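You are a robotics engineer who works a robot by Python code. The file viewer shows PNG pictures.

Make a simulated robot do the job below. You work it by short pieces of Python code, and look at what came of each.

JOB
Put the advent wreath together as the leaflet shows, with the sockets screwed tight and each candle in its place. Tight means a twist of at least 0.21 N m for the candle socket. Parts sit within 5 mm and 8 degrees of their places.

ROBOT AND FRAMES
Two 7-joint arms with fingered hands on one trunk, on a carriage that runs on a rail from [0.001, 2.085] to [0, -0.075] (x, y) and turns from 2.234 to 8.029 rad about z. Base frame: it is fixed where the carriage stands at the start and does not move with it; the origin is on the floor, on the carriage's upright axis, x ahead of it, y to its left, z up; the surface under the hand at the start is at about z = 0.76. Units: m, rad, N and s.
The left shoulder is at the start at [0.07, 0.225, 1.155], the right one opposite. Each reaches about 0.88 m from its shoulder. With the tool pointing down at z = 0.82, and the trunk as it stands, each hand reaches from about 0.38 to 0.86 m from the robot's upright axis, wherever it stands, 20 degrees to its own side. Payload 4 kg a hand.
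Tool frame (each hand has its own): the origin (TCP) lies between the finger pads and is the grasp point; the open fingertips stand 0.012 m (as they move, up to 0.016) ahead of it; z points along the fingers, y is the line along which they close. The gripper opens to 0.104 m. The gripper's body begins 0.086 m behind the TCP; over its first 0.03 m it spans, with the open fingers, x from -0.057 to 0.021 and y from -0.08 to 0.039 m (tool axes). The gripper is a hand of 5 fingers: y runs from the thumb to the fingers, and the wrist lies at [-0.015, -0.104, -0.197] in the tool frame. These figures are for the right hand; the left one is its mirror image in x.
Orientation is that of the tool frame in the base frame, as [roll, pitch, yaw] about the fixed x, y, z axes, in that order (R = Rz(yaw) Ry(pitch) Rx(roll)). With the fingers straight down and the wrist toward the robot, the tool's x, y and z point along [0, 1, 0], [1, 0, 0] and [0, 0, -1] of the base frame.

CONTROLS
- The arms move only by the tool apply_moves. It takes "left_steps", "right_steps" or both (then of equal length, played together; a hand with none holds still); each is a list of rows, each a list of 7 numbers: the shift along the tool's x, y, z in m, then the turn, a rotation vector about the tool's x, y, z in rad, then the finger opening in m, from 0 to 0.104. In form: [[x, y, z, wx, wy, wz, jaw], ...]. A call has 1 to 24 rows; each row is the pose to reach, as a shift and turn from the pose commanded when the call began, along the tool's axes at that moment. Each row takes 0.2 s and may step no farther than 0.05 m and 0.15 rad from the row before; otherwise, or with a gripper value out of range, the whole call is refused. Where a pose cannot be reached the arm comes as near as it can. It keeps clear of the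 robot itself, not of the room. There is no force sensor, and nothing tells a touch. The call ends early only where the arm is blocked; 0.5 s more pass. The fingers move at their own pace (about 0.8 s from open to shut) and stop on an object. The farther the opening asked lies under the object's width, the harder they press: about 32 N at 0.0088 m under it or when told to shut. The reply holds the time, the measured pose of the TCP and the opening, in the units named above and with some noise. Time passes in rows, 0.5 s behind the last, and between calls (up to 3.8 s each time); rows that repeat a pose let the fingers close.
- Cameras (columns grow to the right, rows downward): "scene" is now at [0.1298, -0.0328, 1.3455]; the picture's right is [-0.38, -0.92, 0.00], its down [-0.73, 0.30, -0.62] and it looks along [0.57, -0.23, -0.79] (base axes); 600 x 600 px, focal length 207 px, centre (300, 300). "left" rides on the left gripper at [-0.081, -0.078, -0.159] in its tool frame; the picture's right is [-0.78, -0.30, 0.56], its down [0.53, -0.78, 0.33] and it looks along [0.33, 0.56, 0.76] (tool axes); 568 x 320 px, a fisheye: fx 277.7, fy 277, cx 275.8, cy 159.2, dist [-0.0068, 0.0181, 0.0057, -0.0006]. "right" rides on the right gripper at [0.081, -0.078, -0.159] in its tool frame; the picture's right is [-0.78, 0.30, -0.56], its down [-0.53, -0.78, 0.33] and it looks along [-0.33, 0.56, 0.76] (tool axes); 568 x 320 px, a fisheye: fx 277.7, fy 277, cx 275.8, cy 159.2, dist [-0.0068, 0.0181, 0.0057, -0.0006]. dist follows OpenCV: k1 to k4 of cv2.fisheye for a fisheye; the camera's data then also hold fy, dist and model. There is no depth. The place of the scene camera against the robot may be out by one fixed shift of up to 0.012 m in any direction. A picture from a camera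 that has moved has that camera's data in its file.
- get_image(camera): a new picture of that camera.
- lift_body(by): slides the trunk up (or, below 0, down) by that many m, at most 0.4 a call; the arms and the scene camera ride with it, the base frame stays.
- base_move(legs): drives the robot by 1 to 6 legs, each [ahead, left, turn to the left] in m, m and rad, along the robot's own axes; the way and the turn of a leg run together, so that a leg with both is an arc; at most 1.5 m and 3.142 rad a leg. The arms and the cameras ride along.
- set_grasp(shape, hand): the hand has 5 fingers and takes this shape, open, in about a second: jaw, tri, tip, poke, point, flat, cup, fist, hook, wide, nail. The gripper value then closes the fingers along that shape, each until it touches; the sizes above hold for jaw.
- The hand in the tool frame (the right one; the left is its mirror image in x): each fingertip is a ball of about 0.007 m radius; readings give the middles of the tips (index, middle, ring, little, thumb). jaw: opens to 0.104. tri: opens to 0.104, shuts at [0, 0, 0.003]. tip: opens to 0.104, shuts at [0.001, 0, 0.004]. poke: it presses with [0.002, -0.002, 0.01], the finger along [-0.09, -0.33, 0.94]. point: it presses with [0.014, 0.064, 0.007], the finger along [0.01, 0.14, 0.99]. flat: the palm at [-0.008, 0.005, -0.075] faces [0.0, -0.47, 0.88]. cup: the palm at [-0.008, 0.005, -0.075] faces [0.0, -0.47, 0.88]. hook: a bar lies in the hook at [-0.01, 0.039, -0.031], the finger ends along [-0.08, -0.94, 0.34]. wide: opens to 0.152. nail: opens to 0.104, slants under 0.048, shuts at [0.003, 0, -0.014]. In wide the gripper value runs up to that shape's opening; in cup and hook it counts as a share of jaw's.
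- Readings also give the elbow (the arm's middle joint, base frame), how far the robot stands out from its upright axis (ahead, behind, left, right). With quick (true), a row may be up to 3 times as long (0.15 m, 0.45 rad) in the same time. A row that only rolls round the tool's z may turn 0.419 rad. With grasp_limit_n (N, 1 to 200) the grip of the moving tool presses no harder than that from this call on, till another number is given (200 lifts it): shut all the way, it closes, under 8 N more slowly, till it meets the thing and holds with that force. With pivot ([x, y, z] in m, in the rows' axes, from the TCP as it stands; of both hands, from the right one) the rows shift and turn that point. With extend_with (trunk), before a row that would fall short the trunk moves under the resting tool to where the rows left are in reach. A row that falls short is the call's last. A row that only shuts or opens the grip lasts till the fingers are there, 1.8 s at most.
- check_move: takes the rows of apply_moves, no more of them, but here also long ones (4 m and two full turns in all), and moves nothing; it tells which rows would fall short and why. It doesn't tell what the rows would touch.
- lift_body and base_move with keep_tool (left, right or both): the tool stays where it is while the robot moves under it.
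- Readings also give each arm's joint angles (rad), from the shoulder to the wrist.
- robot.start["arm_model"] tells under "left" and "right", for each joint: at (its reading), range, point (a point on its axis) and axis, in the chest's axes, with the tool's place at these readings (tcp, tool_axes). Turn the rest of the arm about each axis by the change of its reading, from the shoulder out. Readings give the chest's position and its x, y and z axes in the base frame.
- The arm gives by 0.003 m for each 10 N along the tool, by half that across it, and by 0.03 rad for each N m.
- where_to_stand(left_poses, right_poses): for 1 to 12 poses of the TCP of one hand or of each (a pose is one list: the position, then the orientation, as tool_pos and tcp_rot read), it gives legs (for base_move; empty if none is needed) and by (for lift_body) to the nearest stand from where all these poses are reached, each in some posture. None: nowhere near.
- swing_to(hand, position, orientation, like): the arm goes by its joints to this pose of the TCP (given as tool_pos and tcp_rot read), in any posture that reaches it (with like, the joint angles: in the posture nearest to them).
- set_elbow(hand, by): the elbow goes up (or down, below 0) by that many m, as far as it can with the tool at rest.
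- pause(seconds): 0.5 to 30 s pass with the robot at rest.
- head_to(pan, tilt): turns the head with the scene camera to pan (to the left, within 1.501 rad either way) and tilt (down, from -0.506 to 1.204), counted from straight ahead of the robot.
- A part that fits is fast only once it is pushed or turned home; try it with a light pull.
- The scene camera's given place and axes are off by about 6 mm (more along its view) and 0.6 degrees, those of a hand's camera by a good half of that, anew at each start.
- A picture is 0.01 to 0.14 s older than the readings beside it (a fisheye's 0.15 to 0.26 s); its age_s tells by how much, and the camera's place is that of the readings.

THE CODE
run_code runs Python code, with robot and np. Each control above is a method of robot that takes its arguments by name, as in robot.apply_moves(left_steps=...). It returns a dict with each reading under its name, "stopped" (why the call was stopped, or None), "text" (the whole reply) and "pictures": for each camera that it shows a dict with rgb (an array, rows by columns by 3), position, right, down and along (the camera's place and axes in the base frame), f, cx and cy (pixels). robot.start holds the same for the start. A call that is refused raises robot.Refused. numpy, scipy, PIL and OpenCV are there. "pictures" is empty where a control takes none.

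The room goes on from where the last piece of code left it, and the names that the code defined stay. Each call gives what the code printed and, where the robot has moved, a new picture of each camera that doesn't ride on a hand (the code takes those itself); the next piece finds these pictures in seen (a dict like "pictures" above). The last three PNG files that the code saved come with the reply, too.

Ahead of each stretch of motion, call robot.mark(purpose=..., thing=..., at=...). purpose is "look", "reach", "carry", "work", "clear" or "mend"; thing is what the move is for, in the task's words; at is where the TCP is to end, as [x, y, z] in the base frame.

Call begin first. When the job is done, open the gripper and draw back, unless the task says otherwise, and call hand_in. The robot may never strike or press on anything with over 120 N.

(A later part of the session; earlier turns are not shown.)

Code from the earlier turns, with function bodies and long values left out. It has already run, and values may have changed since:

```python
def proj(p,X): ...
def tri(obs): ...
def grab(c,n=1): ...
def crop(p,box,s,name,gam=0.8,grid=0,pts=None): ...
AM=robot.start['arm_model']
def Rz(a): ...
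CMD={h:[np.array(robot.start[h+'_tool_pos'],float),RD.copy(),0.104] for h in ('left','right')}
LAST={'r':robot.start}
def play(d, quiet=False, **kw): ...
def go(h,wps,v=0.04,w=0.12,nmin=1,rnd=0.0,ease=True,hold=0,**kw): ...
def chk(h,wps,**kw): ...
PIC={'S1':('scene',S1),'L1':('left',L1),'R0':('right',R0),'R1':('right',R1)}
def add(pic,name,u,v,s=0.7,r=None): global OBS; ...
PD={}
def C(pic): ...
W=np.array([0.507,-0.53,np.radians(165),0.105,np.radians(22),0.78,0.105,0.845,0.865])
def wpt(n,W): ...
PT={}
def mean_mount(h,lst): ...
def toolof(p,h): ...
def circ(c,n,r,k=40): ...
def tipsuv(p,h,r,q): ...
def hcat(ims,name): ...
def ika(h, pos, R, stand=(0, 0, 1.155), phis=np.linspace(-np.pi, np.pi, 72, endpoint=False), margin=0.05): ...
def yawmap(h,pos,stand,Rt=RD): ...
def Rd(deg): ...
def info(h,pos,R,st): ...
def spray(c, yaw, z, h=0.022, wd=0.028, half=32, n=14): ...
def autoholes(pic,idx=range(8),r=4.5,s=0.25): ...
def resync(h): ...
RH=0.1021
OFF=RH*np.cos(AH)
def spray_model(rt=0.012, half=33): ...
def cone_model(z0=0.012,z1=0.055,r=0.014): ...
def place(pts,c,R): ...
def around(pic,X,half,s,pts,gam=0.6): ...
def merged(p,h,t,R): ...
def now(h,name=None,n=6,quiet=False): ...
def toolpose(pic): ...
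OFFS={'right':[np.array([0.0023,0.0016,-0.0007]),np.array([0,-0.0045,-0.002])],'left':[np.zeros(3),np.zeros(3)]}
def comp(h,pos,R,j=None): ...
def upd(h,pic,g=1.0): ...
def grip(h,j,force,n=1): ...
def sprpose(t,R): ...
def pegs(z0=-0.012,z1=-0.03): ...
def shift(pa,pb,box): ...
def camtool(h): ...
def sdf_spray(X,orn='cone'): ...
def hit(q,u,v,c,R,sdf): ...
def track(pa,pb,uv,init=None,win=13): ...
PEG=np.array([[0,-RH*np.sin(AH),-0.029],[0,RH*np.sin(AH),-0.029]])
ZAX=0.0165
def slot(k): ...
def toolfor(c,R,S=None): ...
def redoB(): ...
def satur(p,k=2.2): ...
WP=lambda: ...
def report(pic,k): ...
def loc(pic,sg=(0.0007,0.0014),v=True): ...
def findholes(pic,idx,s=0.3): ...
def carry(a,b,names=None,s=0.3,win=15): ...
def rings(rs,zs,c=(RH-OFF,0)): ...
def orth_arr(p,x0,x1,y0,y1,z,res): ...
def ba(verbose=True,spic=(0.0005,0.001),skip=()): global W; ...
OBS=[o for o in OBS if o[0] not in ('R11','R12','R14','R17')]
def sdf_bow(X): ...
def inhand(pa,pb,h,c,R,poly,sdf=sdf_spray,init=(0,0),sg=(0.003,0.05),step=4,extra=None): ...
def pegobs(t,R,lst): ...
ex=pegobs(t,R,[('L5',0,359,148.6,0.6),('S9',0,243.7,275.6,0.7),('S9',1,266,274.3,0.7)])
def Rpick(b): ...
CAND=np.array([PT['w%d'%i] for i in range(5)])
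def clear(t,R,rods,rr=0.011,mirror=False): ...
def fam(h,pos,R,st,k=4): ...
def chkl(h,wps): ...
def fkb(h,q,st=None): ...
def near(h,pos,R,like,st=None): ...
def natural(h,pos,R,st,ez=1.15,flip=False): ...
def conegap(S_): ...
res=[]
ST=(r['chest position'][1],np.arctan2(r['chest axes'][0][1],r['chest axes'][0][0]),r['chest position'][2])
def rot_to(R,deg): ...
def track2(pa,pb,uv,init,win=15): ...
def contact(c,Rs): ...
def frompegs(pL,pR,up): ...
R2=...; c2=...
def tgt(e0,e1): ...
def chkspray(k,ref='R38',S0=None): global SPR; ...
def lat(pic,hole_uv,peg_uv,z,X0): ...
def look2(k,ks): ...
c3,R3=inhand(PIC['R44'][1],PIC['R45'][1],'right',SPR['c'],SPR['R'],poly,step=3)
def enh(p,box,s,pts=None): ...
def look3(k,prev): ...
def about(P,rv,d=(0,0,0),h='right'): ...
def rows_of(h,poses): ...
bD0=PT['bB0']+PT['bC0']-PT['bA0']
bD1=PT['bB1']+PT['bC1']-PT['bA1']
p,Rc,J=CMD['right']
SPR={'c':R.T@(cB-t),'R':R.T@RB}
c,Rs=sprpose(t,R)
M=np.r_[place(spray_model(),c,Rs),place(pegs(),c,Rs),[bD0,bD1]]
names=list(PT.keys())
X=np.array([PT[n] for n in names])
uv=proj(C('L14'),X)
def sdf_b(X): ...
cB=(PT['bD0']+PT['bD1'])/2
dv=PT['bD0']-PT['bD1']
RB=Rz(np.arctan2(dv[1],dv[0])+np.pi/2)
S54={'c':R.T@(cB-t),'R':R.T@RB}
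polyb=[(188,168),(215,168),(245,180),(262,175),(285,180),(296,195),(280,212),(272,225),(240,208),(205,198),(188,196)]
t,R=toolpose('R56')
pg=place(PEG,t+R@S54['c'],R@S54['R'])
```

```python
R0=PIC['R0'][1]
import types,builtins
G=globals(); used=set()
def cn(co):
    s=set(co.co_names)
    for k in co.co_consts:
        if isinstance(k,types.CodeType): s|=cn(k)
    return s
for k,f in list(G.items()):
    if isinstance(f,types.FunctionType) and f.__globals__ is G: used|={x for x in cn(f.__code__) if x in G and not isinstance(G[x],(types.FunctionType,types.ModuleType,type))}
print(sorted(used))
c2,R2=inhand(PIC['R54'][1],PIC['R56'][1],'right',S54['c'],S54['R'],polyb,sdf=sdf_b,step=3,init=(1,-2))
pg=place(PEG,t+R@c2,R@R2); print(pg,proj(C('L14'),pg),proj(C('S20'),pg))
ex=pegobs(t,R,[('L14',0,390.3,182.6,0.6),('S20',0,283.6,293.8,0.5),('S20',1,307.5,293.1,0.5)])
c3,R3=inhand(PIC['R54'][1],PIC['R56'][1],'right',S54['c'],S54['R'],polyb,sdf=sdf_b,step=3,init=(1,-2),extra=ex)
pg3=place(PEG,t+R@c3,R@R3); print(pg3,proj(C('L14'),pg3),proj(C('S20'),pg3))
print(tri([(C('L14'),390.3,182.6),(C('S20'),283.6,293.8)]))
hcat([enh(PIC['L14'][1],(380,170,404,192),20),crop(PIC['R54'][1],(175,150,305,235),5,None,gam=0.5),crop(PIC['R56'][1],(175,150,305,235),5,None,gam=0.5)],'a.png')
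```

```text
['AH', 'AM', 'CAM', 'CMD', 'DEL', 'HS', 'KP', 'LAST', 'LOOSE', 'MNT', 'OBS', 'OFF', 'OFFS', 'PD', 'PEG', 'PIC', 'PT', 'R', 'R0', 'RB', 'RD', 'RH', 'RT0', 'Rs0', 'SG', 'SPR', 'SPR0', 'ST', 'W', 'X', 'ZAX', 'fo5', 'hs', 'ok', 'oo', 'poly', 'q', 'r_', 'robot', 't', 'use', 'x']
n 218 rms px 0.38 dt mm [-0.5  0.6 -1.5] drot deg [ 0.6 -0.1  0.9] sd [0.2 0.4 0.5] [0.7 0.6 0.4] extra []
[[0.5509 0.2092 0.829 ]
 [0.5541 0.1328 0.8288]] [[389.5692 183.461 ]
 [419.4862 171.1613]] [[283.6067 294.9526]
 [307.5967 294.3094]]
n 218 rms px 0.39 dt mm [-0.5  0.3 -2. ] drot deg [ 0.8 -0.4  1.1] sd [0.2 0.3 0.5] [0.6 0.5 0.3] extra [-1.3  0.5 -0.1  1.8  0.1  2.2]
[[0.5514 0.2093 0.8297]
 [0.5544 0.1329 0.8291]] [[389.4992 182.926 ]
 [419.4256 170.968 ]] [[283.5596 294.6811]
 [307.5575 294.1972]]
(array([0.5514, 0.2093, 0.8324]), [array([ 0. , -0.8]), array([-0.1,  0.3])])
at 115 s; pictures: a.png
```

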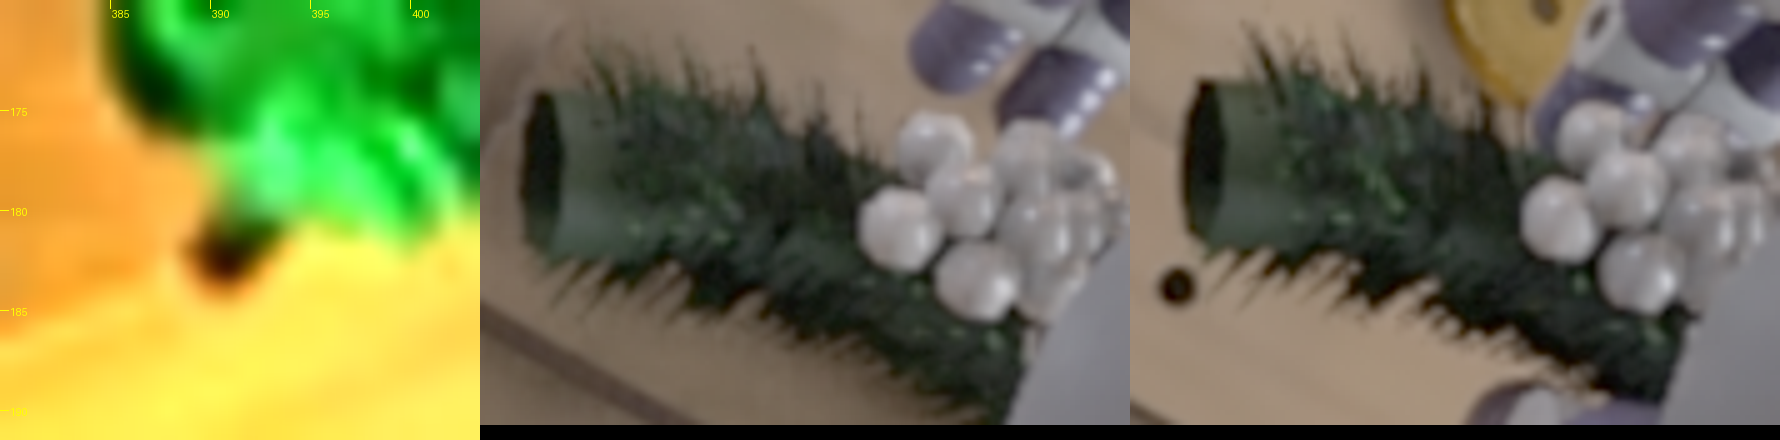

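```python
SPR={'c':c3+[0,0,-0.0005],'R':R3}
tg,Rg=toolfor(*slot(3)); print(tg,Rg)
lo,hi=np.array(AM['right']['range']).T
def marg(h,pos,R,st,ez=1.17):
    q=natural(h,np.array(pos),R,st,ez)
    if q is None: return -1,None
    lo,hi=np.array(AM[h]['range']).T
    m=np.minimum(q-lo,hi-q)[3:].min(); return min(m,abs(q[5])-0.2),q
def yr(pos,st,ez=1.17):
    ys=np.arange(-180,260,10); ok=[]; 
    for y in ys:
        m,q=marg('right',pos,Rd(y),st,ez); ok.append((m>0.08,None if q is None else q[6]))
    i=list(ys).index(30); a=b=i
    while a>0 and ok[a-1][0] and abs(ok[a-1][1]-ok[a][1])<1: a-=1
    while b<len(ys)-1 and ok[b+1][0] and abs(ok[b+1][1]-ok[b][1])<1: b+=1
    return (int(ys[a]),int(ys[b])) if ok[i][0] else None
sites={n:wpt(n,W)+[0,0,0.02] for n in ['p0','p1','p2','p3','pc']}
for st in [(0.14,0.378,1.157),(0.0,0.378,1.157),(-0.07,0.378,1.157),(0.0,0.1,1.157),(-0.07,0.0,1.157),(0.0,-0.3,1.157),(-0.07,-0.3,1.157),(0.0,-0.6,1.157)]:
    print(st,'berry',marg('right',tg,Rg,st)[0].round(2),{n:yr(p,st) for n,p in sites.items()})
```

```text
[ 0.6036 -0.5406  0.7997] [[ 0.2265  0.9739  0.0128]
 [ 0.9739 -0.2266  0.0081]
 [ 0.0107  0.0106 -0.9999]]
(0.14, 0.378, 1.157) berry -0.12 {'p0': (-160, 30), 'p1': (-160, 140), 'p2': None, 'p3': None, 'pc': (-180, 40)}
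(0.0, 0.378, 1.157) berry 0.17 {'p0': (-160, 150), 'p1': (-130, 190), 'p2': (-160, 150), 'p3': (-170, 40), 'pc': (-150, 160)}
(-0.07, 0.378, 1.157) berry 0.29 {'p0': (-140, 170), 'p1': (-20, 210), 'p2': (-140, 170), 'p3': (-170, 90), 'pc': (-140, 180)}
(0.0, 0.1, 1.157) berry 0.17 {'p0': (-170, 80), 'p1': (-120, 190), 'p2': (-160, 150), 'p3': (-160, 40), 'pc': (-150, 160)}
(-0.07, 0.0, 1.157) berry 0.3 {'p0': (-170, 100), 'p1': (-110, 200), 'p2': (-140, 170), 'p3': (-170, 60), 'pc': (-140, 170)}
(0.0, -0.3, 1.157) berry 0.12 {'p0': (-120, 40), 'p1': (-130, 170), 'p2': (-170, 100), 'p3': (30, 30), 'pc': (-170, 70)}
(-0.07, -0.3, 1.157) berry 0.21 {'p0': (-130, 60), 'p1': (-120, 190), 'p2': (-140, 160), 'p3': (-130, 30), 'pc': (-160, 110)}
Traceback (most recent call last):
  File "code109", line 19, in <module>
    print(st,'berry',marg('right',tg,Rg,st)[0].round(2),{n:yr(p,st) for n,p in sites.items()})
                     ^^^^^^^^^^^^^^^^^^^^^^^^^^^^^^^
AttributeError: 'int' object has no attribute 'round'
at 115 s; pictures: none, as the robot has not moved
```

```python
r=LAST['r']; print([k for k in r.keys()]); 
print({k:r[k] for k in r if 'chest' in k or 'base' in k})
ch0={k:np.array(r[k]) for k in r if 'chest' in k}
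hd=ST[1]; dy=-0.20
r=robot.base_move(legs=[[float(dy*np.sin(hd)),float(dy*np.cos(hd)),0.0]],keep_tool='left'); LAST['r']=r
print(r['text'])
```

```text
['stopped', 'text', 'time_s', 'left_tool_pos', 'left_tcp_rot', 'left_finger_gap', 'left_shape', 'left_fingertips', 'left_joint angles', 'left_elbow', 'right_tool_pos', 'right_tcp_rot', 'right_finger_gap', 'right_shape', 'right_fingertips', 'right_joint angles', 'right_elbow', "right joints allow a turn about the tool's z of", 'trunk travel left (down, up)', 'robot x, y, heading', 'stands out', 'chest position', 'chest axes', 'head pan, tilt', 'pictures']
{'chest position': [0.0004, 0.1397, 1.1594], 'chest axes': [[0.9296, 0.3687, 0.0], [-0.3687, 0.9296, 0.0], [0.0, 0.0, 1.0]]}
time_s: 120.0
left_tool_pos: [0.501, 0.4374, 0.9581]
left_tcp_rot: [3.049, 0.796, 1.443]
left_finger_gap: 0.1038
left_shape: jaw
left_fingertips: [[-0.0064, 0.0579, 0.0035], [0.0106, 0.0592, 0.0044], [0.0279, 0.0601, 0.0001], [0.0436, 0.0569, -0.0189], [-0.0002, -0.0596, 0.002]]
left_joint angles: [0.888, 0.464, 0.014, 1.007, 1.312, -1.653, -0.204]
left_elbow: [0.1587, 0.4103, 0.9834]
right_tool_pos: [0.5472, -0.0296, 0.8628]
right_tcp_rot: [-3.138, -0.003, -1.521]
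right_finger_gap: 0.0268
right_shape: tri
right_fingertips: [[0.0076, 0.0206, 0.0035], [-0.0088, 0.021, 0.0042], [-0.0245, -0.0045, -0.0646], [-0.037, -0.0059, -0.0702], [-0.0001, -0.0252, 0.0032]]
right_joint angles: [1.527, 0.522, -1.81, 1.232, 2.162, -1.663, -2.152]
right_elbow: [0.4848, -0.2709, 1.1424]
trunk travel left (down, up): [-0.654, 0.286]
robot x, y, heading: [0.0006, -0.0578, 0.374]
stands out: [0.989, 0.228, 2.245, 0.454]
chest position: [0.0009, -0.0611, 1.1594]
chest axes: [[0.9296, 0.3686, -0.0002], [-0.3686, 0.9296, 0.0003], [0.0003, -0.0002, 1.0]]
head pan, tilt: [-0.391, 0.906]
at 120 s; pictures: scene
```

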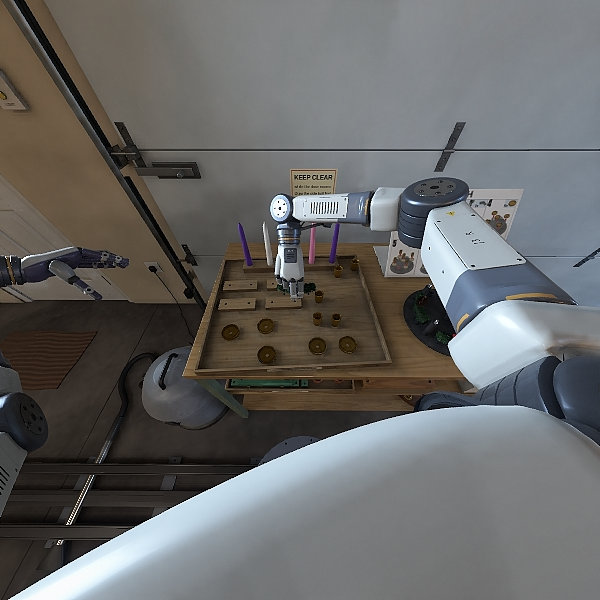

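```python
CMD['right'][0]=CMD['right'][0]+[0.0003,-0.2005,0]; ST=(-0.0605,0.3776,1.157)
J=CMD['right'][2]
OFFS['right'][0]=np.array([0.0,0.002,0.001]); OFFS['right'][1]=np.array([-0.003,0.001,-0.002])
wps=[([0.555,-0.16,0.90],Rd(135),J),([0.575,-0.32,0.915],Rd(70),J),([0.60,-0.48,0.91],Rd(5),J),comp('right',tg+[0,0,0.085],Rg,J),comp('right',tg+[0,0,0.04],Rg,J)]
r=chk('right',wps,v=0.04,w=0.14)
for w_ in wps: print(min(clear(np.array(w_[0]),w_[1],CAND)),min(clear(np.array(w_[0]),w_[1],[wpt(n_,W) for n_ in ['p0','p1','p2','p3','pc']],0.009)))
if 'every row' in r['text']:
    go('right',wps,v=0.04,w=0.145,rnd=0.8,hold=1)
    now('right','R57',n=10); PIC['S21']=('scene',grab('scene',16))
    t,R=toolpose('R57'); c,Rs=sprpose(t,R); M=np.r_[place(pegs(),c,Rs),WP()]
    crop(PIC['R57'][1],(60,0,400,320),4,'a.png',gam=0.55,grid=20,pts=proj(C('R57'),M))
    around('S21',np.array([0.53,-0.52,0.8]),60,9,M).save('b.png')
```

```text
every row is in reach
right fingertips at the last pose, as now bent (base frame): [[0.626, -0.537, 0.839], [0.622, -0.554, 0.839], [0.592, -0.564, 0.907], [0.588, -0.575, 0.912], [0.579, -0.534, 0.839]]
(113, 4) (248, 0)
(172, 13) (119, 18)
(302, 12) (54, 18)
(317, 0) (53, 18)
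(310, 0) (41, 19)
right t 126.6 pos [ 0.6036 -0.5385  0.8426] err mm [0.  4.1 3.9] rot err [-0.005 -0.004 -0.005] gap 0.0271 q [1.559, 1.852, -1.927, 1.698, 1.065, -0.648, 0.759] stopped None
right R57 tool [ 0.6028 -0.5389  0.8425] err mm [-0.7  3.6  3.8] rot [-0.0048 -0.0026 -0.006 ]
at 127 s; pictures: scene, a.png, b.png
```

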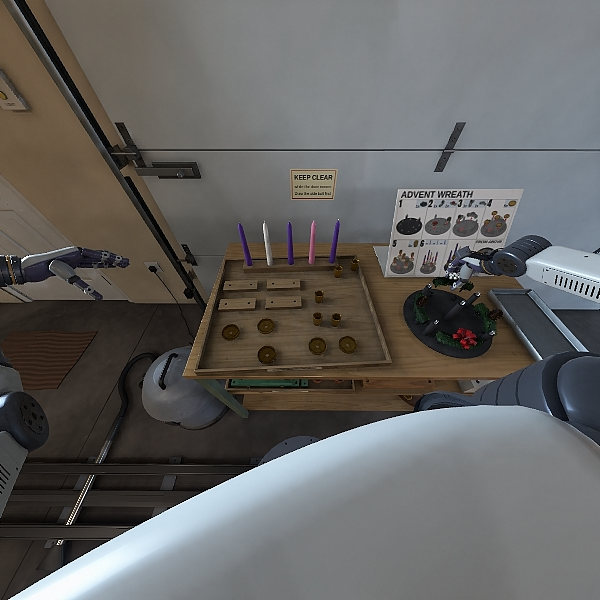

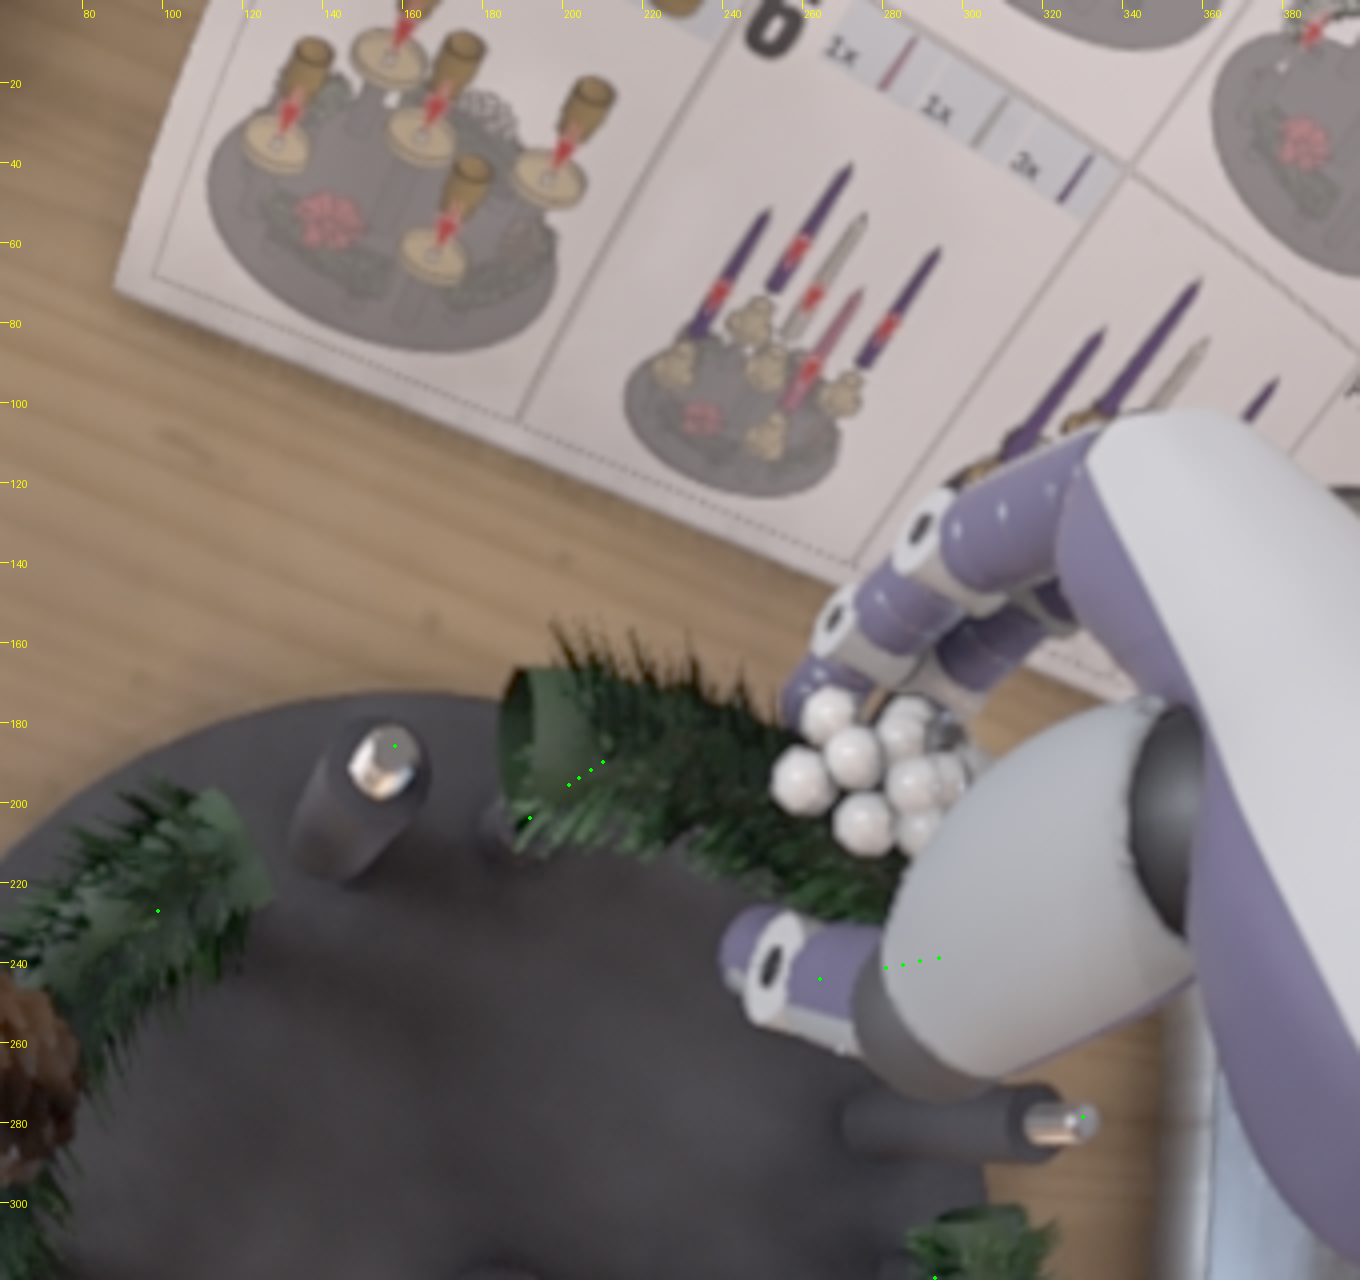

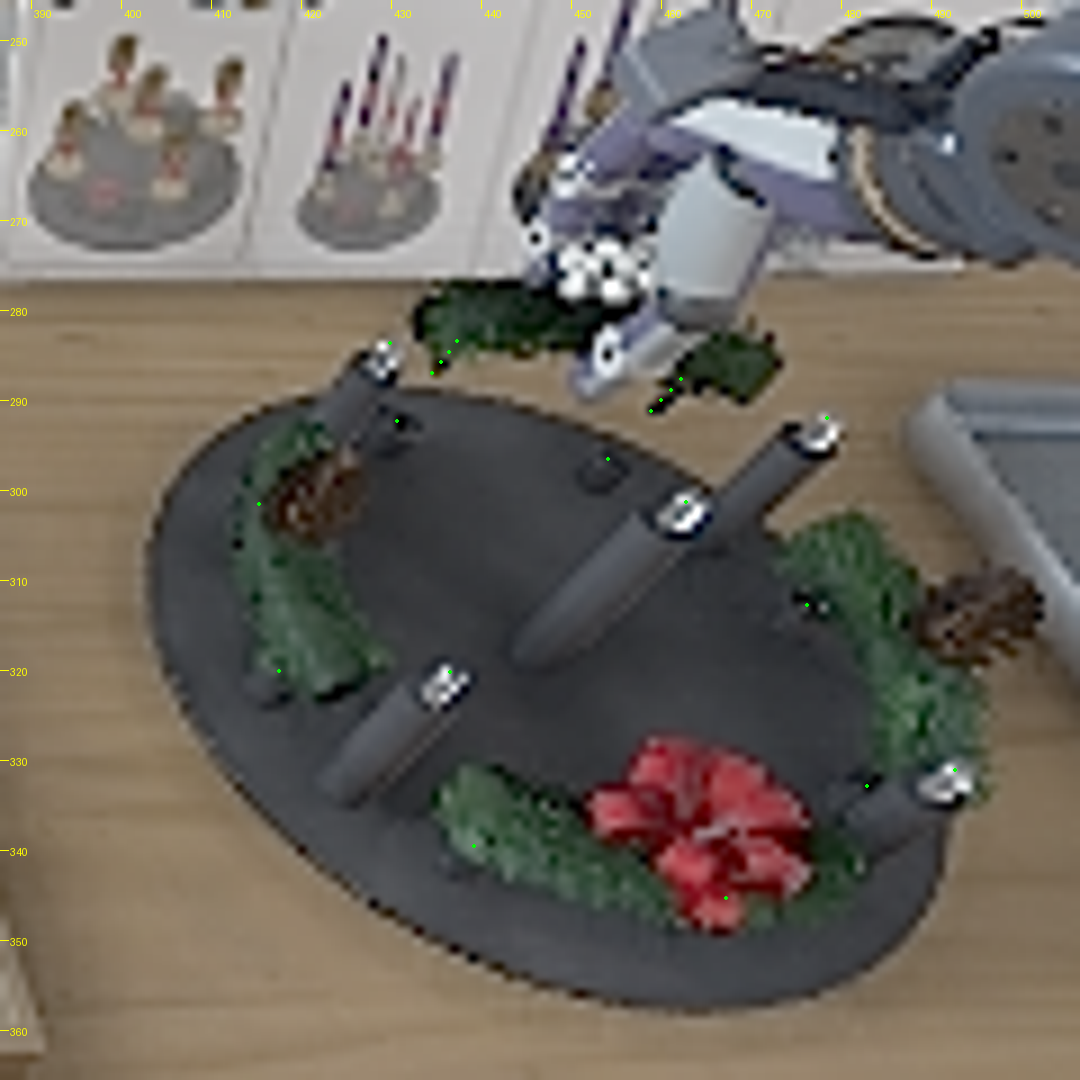

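```python
def studpts(n,W_=None):
    X=wpt(n,W); return np.r_[circ(X,[0,0,1],0.004,16),circ(X-[0,0,0.012],[0,0,1],0.0085,24),[X]]
hcat([around('R57',wpt('p0',W)-[0,0,0.006],20,14,studpts('p0'),gam=0.6),around('R57',wpt('p3',W)-[0,0,0.006],20,14,studpts('p3'),gam=0.6),around('R57',PT['lf3'],20,14,[PT['lf3']],gam=0.6)],'a.png')
c2,R2=inhand(PIC['R56'][1],PIC['R57'][1],'right',SPR['c'],SPR['R'],polyb,sdf=sdf_b,step=3)
hs=np.array([wpt('h6',W),wpt('h7',W)]); report('R57',3)
crop(PIC['S21'][1],(424,278,468,304),25,'b.png',gam=0.55,grid=5,pts=proj(C('S21'),np.r_[place(PEG,c,Rs),hs]))
```

```text
n 114 rms px 0.65 dt mm [-0.4  1.   3.9] drot deg [-0.8  2.3 -0.5] sd [0.4 0.9 1.3] [1.3 1.4 0.8] extra []
peg - hole (mm) [[-0.7, 1.7, 30.3], [-0.5, 1.6, 30.2]] tilt [-0.0036  0.0019  1.    ]
at 127 s; pictures: a.png, b.png
```

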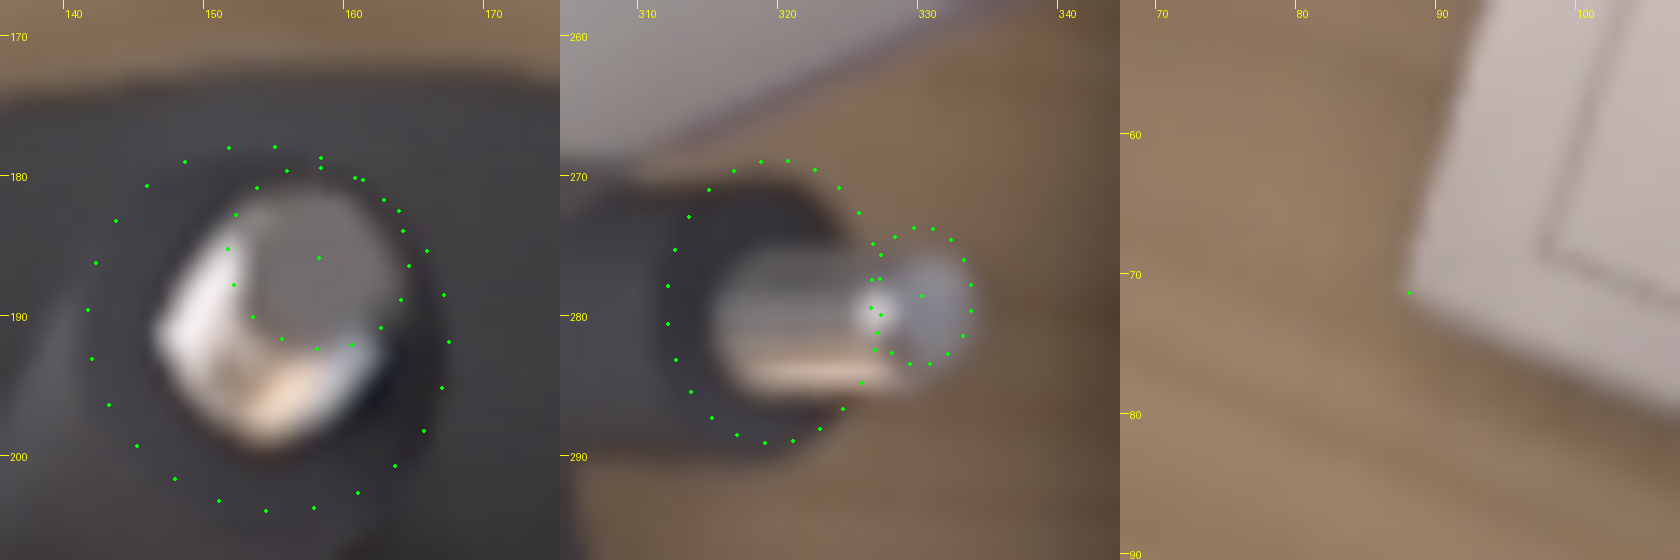

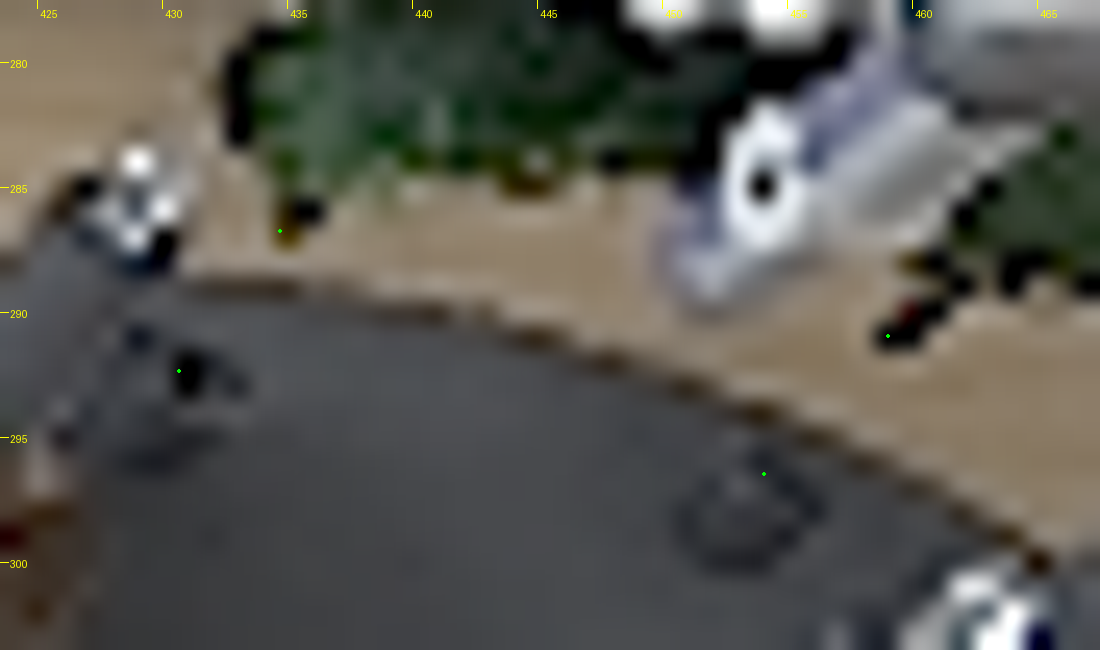

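```python
add('R57','p0',158.2,186.8,0.3); add('R57','p3',330.6,280.5,0.4); add('R57','lf3',87.7,71.9,0.6)
add('S21','h7',431.0,292.5,0.4); add('S21','pc',463,301.7,0.6); add('S21','p3',478.5,292.5,0.6); add('S21','p1',436.8,320.7,0.6); add('S21','p2',493,331.6,0.6); add('S21','p0',430,284.3,0.6)
OBS=[o for o in OBS if o[0] not in ('R43',)]
ba(1); report('R57',3); print(PD['R57']*1000)
for b in [(182,162,200,200),(251,182,270,204),(258,170,282,198),(266,195,284,215)]:
    print(shift(PIC['R56'][1],PIC['R57'][1],b))
hcat([crop(PIC[k][1],(178,158,298,222),7,None,gam=0.5,grid=10) for k in ['R56','R57']],'a.png')
```

```text
cost 182.7 nobs 373
scene [ -1.1   4.2   9.   -4.9  -7.9 -15.2] sd [1.5 2.1 1.1 3.  2.  1.2]
left [ 2.   4.3  6.1 -3.9  4.1  5.1] sd [1.  1.2 1.1 2.3 2.1 1.7]
right [ 4.2  2.9  0.6 -4.8  3.1 -4.7] sd [0.5 0.4 0.5 0.9 0.9 0.7]
W [ 0.5048 -0.5177  2.9016  0.1021  0.3841  0.7809  0.102   0.8411  0.8611] deg [166.25    22.0098] sd [0.2 0.2 1.  0.1 0.5 0.7 0.2 0.7 0.7]
big [('R57', 'p3', array([-0. , -0.9]), 0.4)]
peg - hole (mm) [[-0.1, 1.7, 30.4], [0.2, 1.6, 30.3]] tilt [-0.0039  0.0018  1.    ]
[-0.1798 -0.4388  0.4067  0.6529 -0.2064 -0.3098]
[-0.28  0.63  0.75]
[-0.5   1.62  0.81]
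[-0.58  2.    0.71]
[-0.91  1.61  0.67]
at 127 s; pictures: a.png
```

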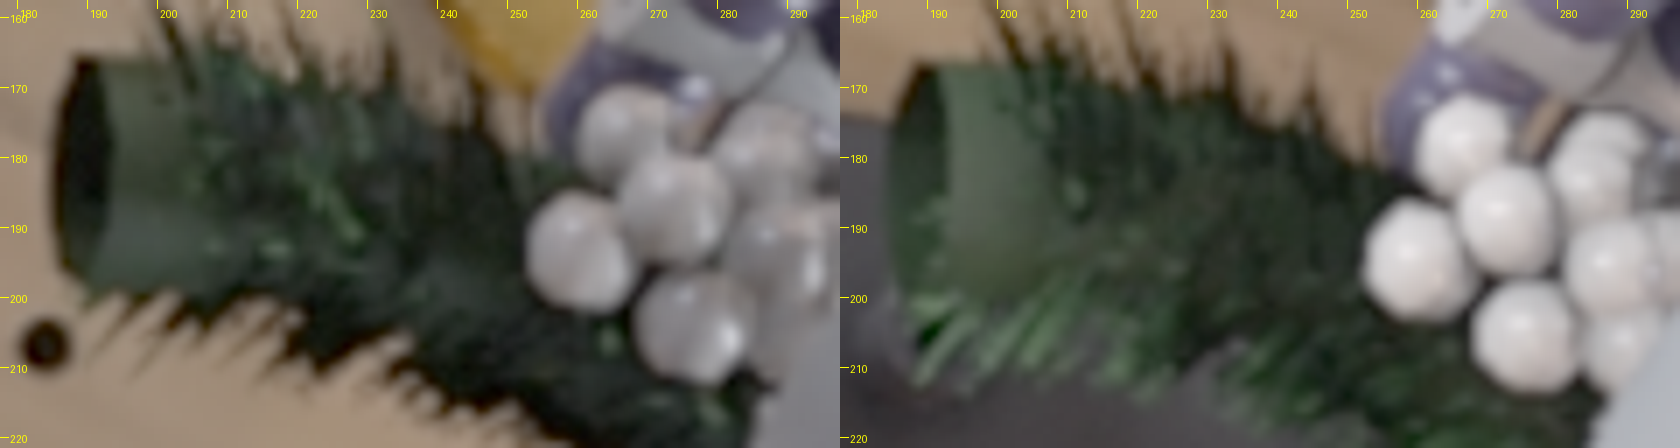

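```python
upd('right','R57'); OFFS['right'][0][2]-=0.0012
hs=np.array([wpt('h6',W),wpt('h7',W)])
t1,R1=tgt([0,0,3.5],[0,0,3.5]); print(t1)
go('right',[comp('right',t1,R1,J)],v=0.012,hold=1)
def look4(k,ref='R57'):
    now('right',k,n=10); carry(ref,k,win=21); loc(k); report(k,3); PIC['S22']=('scene',grab('scene',20))
    t,R=toolpose(k); c,Rs=sprpose(t,R)
    for b in [(182,162,200,200),(251,182,270,204),(266,195,284,215)]: print(shift(PIC[ref][1],PIC[k][1],b),end=' ')
    PD['S22']=PD['S21']
    hcat([crop(PIC['S22'][1],(424,282,468,308),20,None,gam=0.55,grid=5,pts=proj(C('S22'),np.r_[place(PEG,c,Rs),hs])),crop(PIC[k][1],(140,150,270,254),5,None,gam=0.5,grid=10,pts=proj(C(k),np.r_[place(PEG,c,Rs),hs,studpts('p0')]))],'a.png')
look4('R58')
```

```text
offs [-0.   3.8  3.6] [-0.0048 -0.0029 -0.0053]
[ 0.6036 -0.5405  0.8154]
right t 127.6 pos [ 0.6034 -0.5407  0.8164] err mm [-0.2  3.6  3.3] rot err [-0.007 -0.008 -0.009] gap 0.0271 q [1.534, 1.815, -1.991, 1.66, 1.021, -0.567, 0.824] stopped None
right R58 tool [ 0.6029 -0.5414  0.8158] err mm [-0.7  2.9  2.8] rot [-0.0068 -0.0062 -0.0096]
R58 PD [ 0.4 -2.   0.2  1.2 -0.1 -1.9] res [[0.1, -0.3], [-0.3, 0.2]]
peg - hole (mm) [[1.4, -0.6, 4.8], [1.6, -0.7, 4.7]] tilt [-0.0034  0.0027  1.    ]
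[-0.09 -0.63  0.8 ] [ 0.02 -0.01  1.  ] [ 0.04 -0.01  1.  ]
at 128 s; pictures: scene, a.png
```

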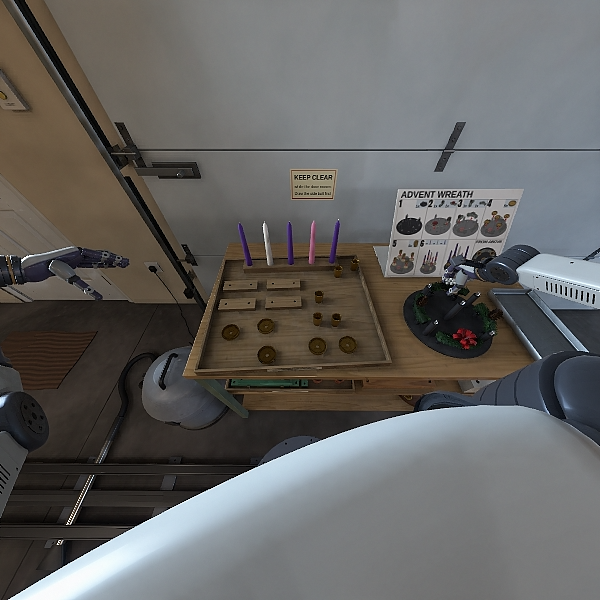

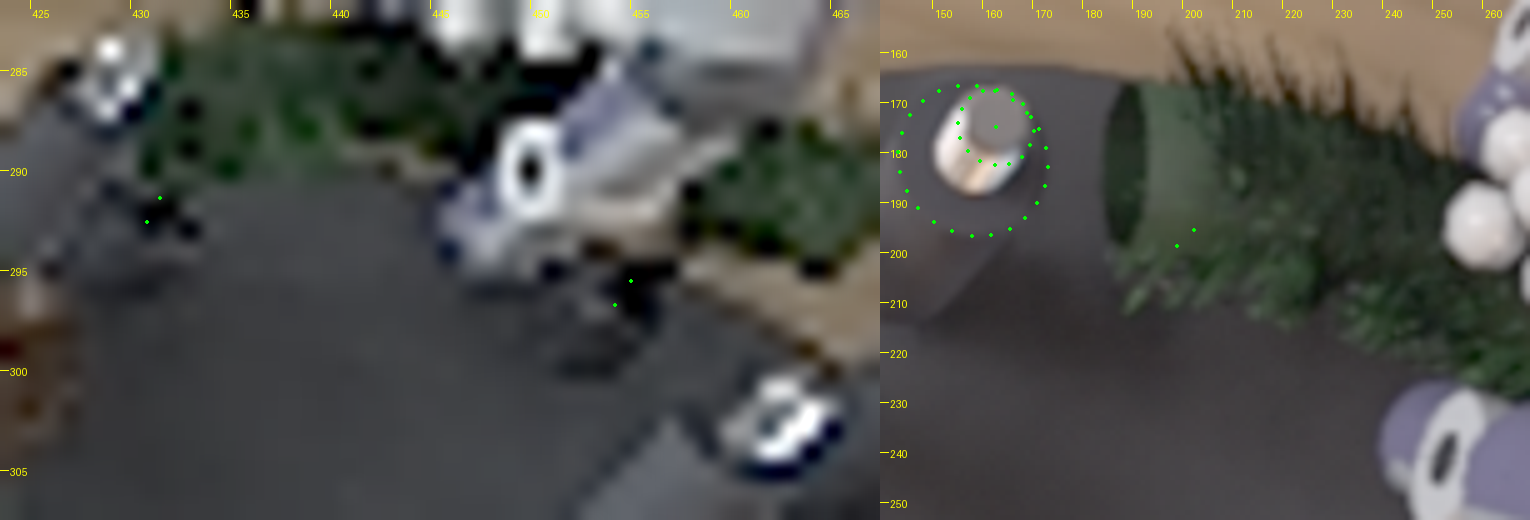

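```python
print([o for o in OBS if o[0]=='R58'])
hcat([around('R58',wpt('p0',W)-[0,0,0.006],20,14,studpts('p0'),gam=0.6),around('R58',wpt('p3',W)-[0,0,0.006],20,14,studpts('p3'),gam=0.6),around('R58',PT['lf3'],20,14,[PT['lf3']],gam=0.6)],'a.png')
```

```text
[('R58', 'p3', np.float64(353.0488586425781), np.float64(280.4479064941406), 0.3), ('R58', 'lf3', np.float64(86.33824920654297), np.float64(54.73255157470703), 0.42)]
at 128 s; pictures: a.png
```

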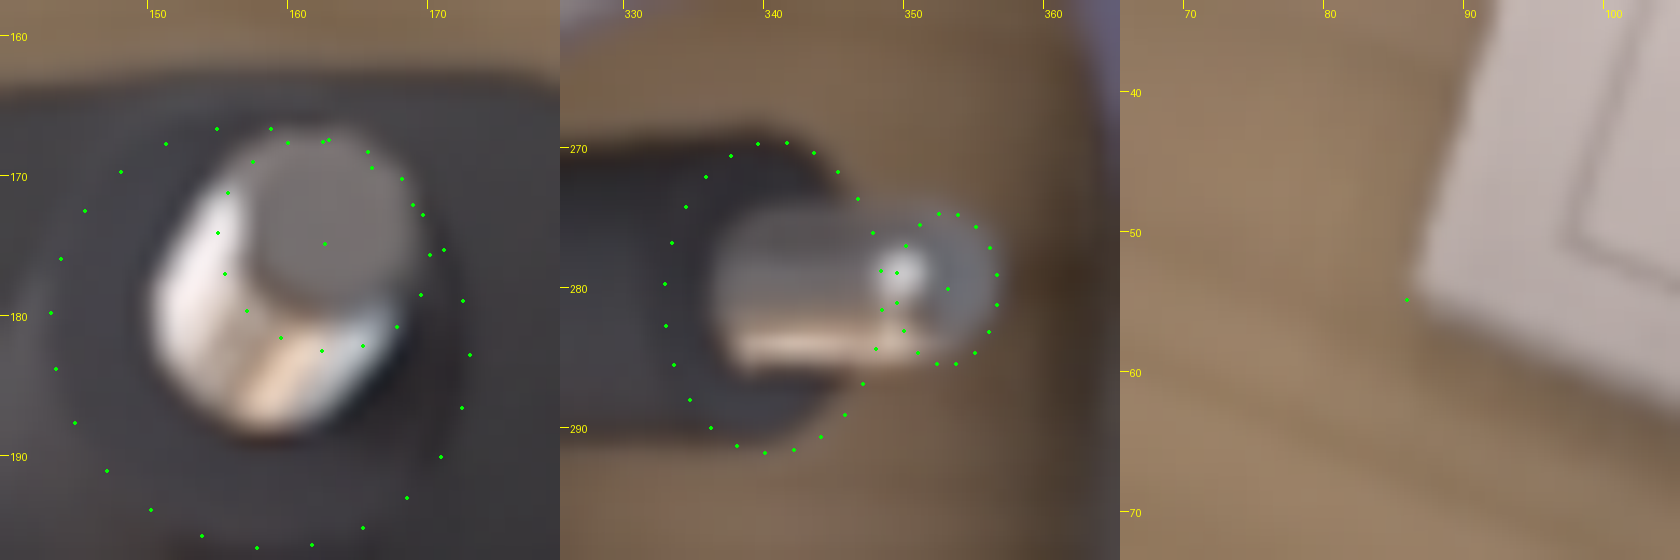

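```python
add('R58','p0',163.0,173.2,0.3); add('R58','p3',353.2,279.3,0.4); add('R58','lf3',86.4,54.4,0.6); loc('R58'); report('R58',3)
ba(0); report('R58',3); report('R57',3)
```

```text
R58 PD [ 0.3 -1.1 -0.   1.1 -0.  -0.9] res [[-0.1, 0.1], [0.2, -0.5], [-0.2, -0.1]]
peg - hole (mm) [[0.5, -0.7, 4.6], [0.7, -0.8, 4.5]] tilt [-0.0038  0.0024  1.    ]
peg - hole (mm) [[0.4, -0.8, 4.4], [0.6, -0.9, 4.3]] tilt [-0.0037  0.0023  1.    ]
peg - hole (mm) [[-0.1, 1.7, 30.3], [0.1, 1.6, 30.2]] tilt [-0.0038  0.0018  1.    ]
at 128 s; pictures: none, as the robot has not moved
```

```python
p,Rc,_=CMD['right']; d=np.array([-0.0005,0.0006,0])
play({'right':[(p+d+[0,0,-0.002],Rc,J),(p+d+[0,0,-0.005],Rc,J),(p+d+[0,0,-0.0085],Rc,J),(p+d+[0,0,-0.0085],Rc,J)]})
look4('R59','R58')
```

```text
right t 128.5 pos [ 0.6039 -0.5421  0.8087] err mm [0.8 1.6 4.1] rot err [-0.007 -0.008 -0.009] gap 0.027 q [1.529, 1.803, -2.012, 1.649, 1.002, -0.545, 0.852] stopped None
right R59 tool [ 0.6034 -0.5417  0.8085] err mm [0.3 2.  4. ] rot [-0.0075 -0.0064 -0.0094]
R59 PD [ 0.4 -1.2 -1.5  1.4 -0.1 -1.5] res [[-0.1, 0.1], [0.3, -0.3], [-0.3, -0.2]]
peg - hole (mm) [[0.7, -0.5, -1.5], [0.8, -0.5, -1.6]] tilt [-0.0039  0.0032  1.    ]
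[-0.02 -2.47  0.76] [0.11 0.27 0.98] [0.12 0.23 0.98]
at 129 s; pictures: scene, a.png
```

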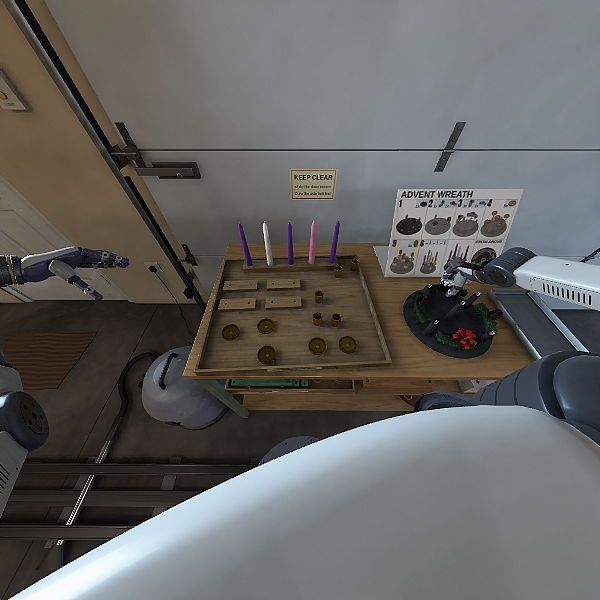

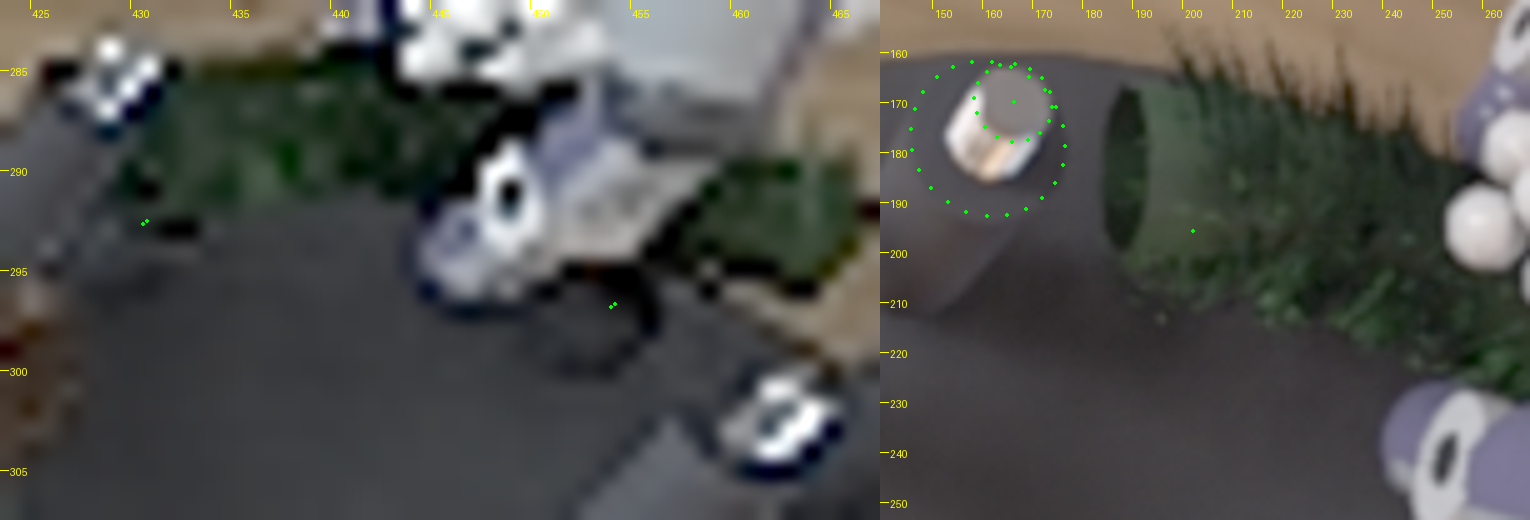

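```python
robot.mark(purpose='work',thing='berry spray',at=[0.6036,-0.5406,0.799])
p,Rc,_=CMD['right']; d=np.array([-0.0003,0.0003,0])
play({'right':[(p+d+[0,0,-0.003],Rc,J),(p+d+[0,0,-0.006],Rc,J),(p+d+[0,0,-0.006],Rc,J)]})
look4('R60','R58')
```

```text
right t 129.3 pos [ 0.6041 -0.5418  0.8035] err mm [1.3 1.6 4.9] rot err [-0.006 -0.006 -0.004] gap 0.027 q [1.522, 1.792, -2.028, 1.641, 0.988, -0.522, 0.869] stopped None
right R60 tool [ 0.6036 -0.5416  0.8032] err mm [0.8 1.8 4.6] rot [-0.0073 -0.0049 -0.0042]
R60 PD [-0.4 -0.7 -0.1  0.3  0.2  0.9] res [[-0.1, 0.0], [0.4, -0.2]]
peg - hole (mm) [[0.8, -0.6, -8.5], [0.7, -0.5, -8.7]] tilt [-0.0027  0.0023  1.    ]
[-0.23  3.58  0.66] [0.34 0.82 0.97] [0.31 0.69 0.95]
at 129 s; pictures: scene, a.png
```

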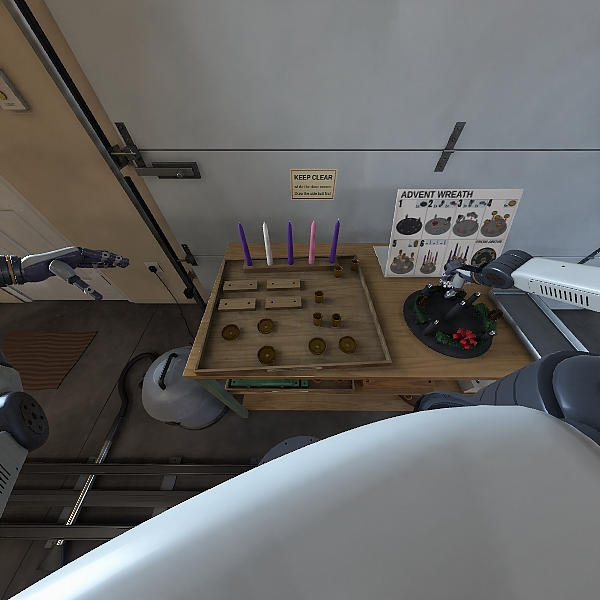

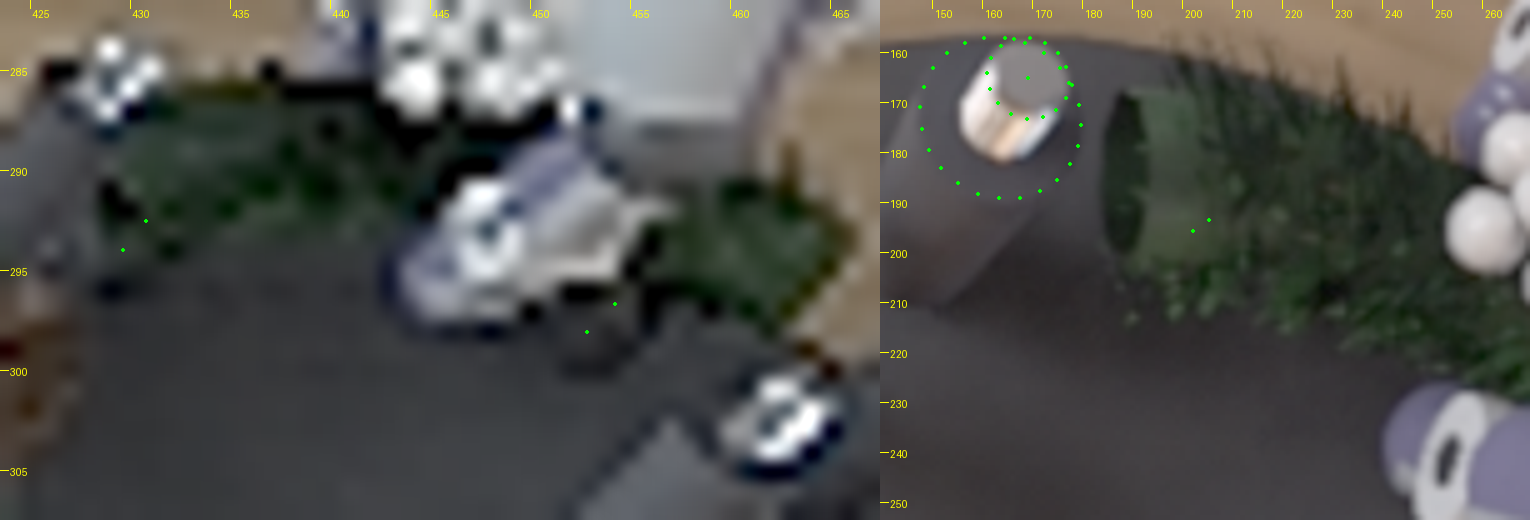

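```python
p,Rc,_=CMD['right']; d=np.array([-0.0004,0.0004,0])
play({'right':[(p+d+[0,0,-0.005],Rc,J),(p+d+[0,0,-0.0095],Rc,J),(p+d+[0,0,-0.0095],Rc,J)]})
look4('R61','R60')
```

```text
right t 130.0 pos [ 0.6037 -0.5403  0.8007] err mm [ 1.3  2.7 11.6] rot err [-0.009 -0.009 -0.006] gap 0.0273 q [1.517, 1.784, -2.039, 1.632, 0.974, -0.506, 0.89] stopped None
right R61 tool [ 0.6031 -0.5407  0.8006] err mm [ 0.7  2.3 11.6] rot [-0.009  -0.01   -0.0058]
R61 PD [-0.1 -0.6 -0.1  0.3 -0.6 -0.6] res [[0.1, -0.1], [-0.2, 0.1]]
peg - hole (mm) [[0.4, 0.1, -11.0], [0.4, 0.1, -11.2]] tilt [-0.0069  0.0041  1.    ]
[ 0.83 -0.56  0.87] [ 0.53 -1.3   0.95] [ 0.77 -1.58  0.95]
at 130 s; pictures: scene, a.png
```

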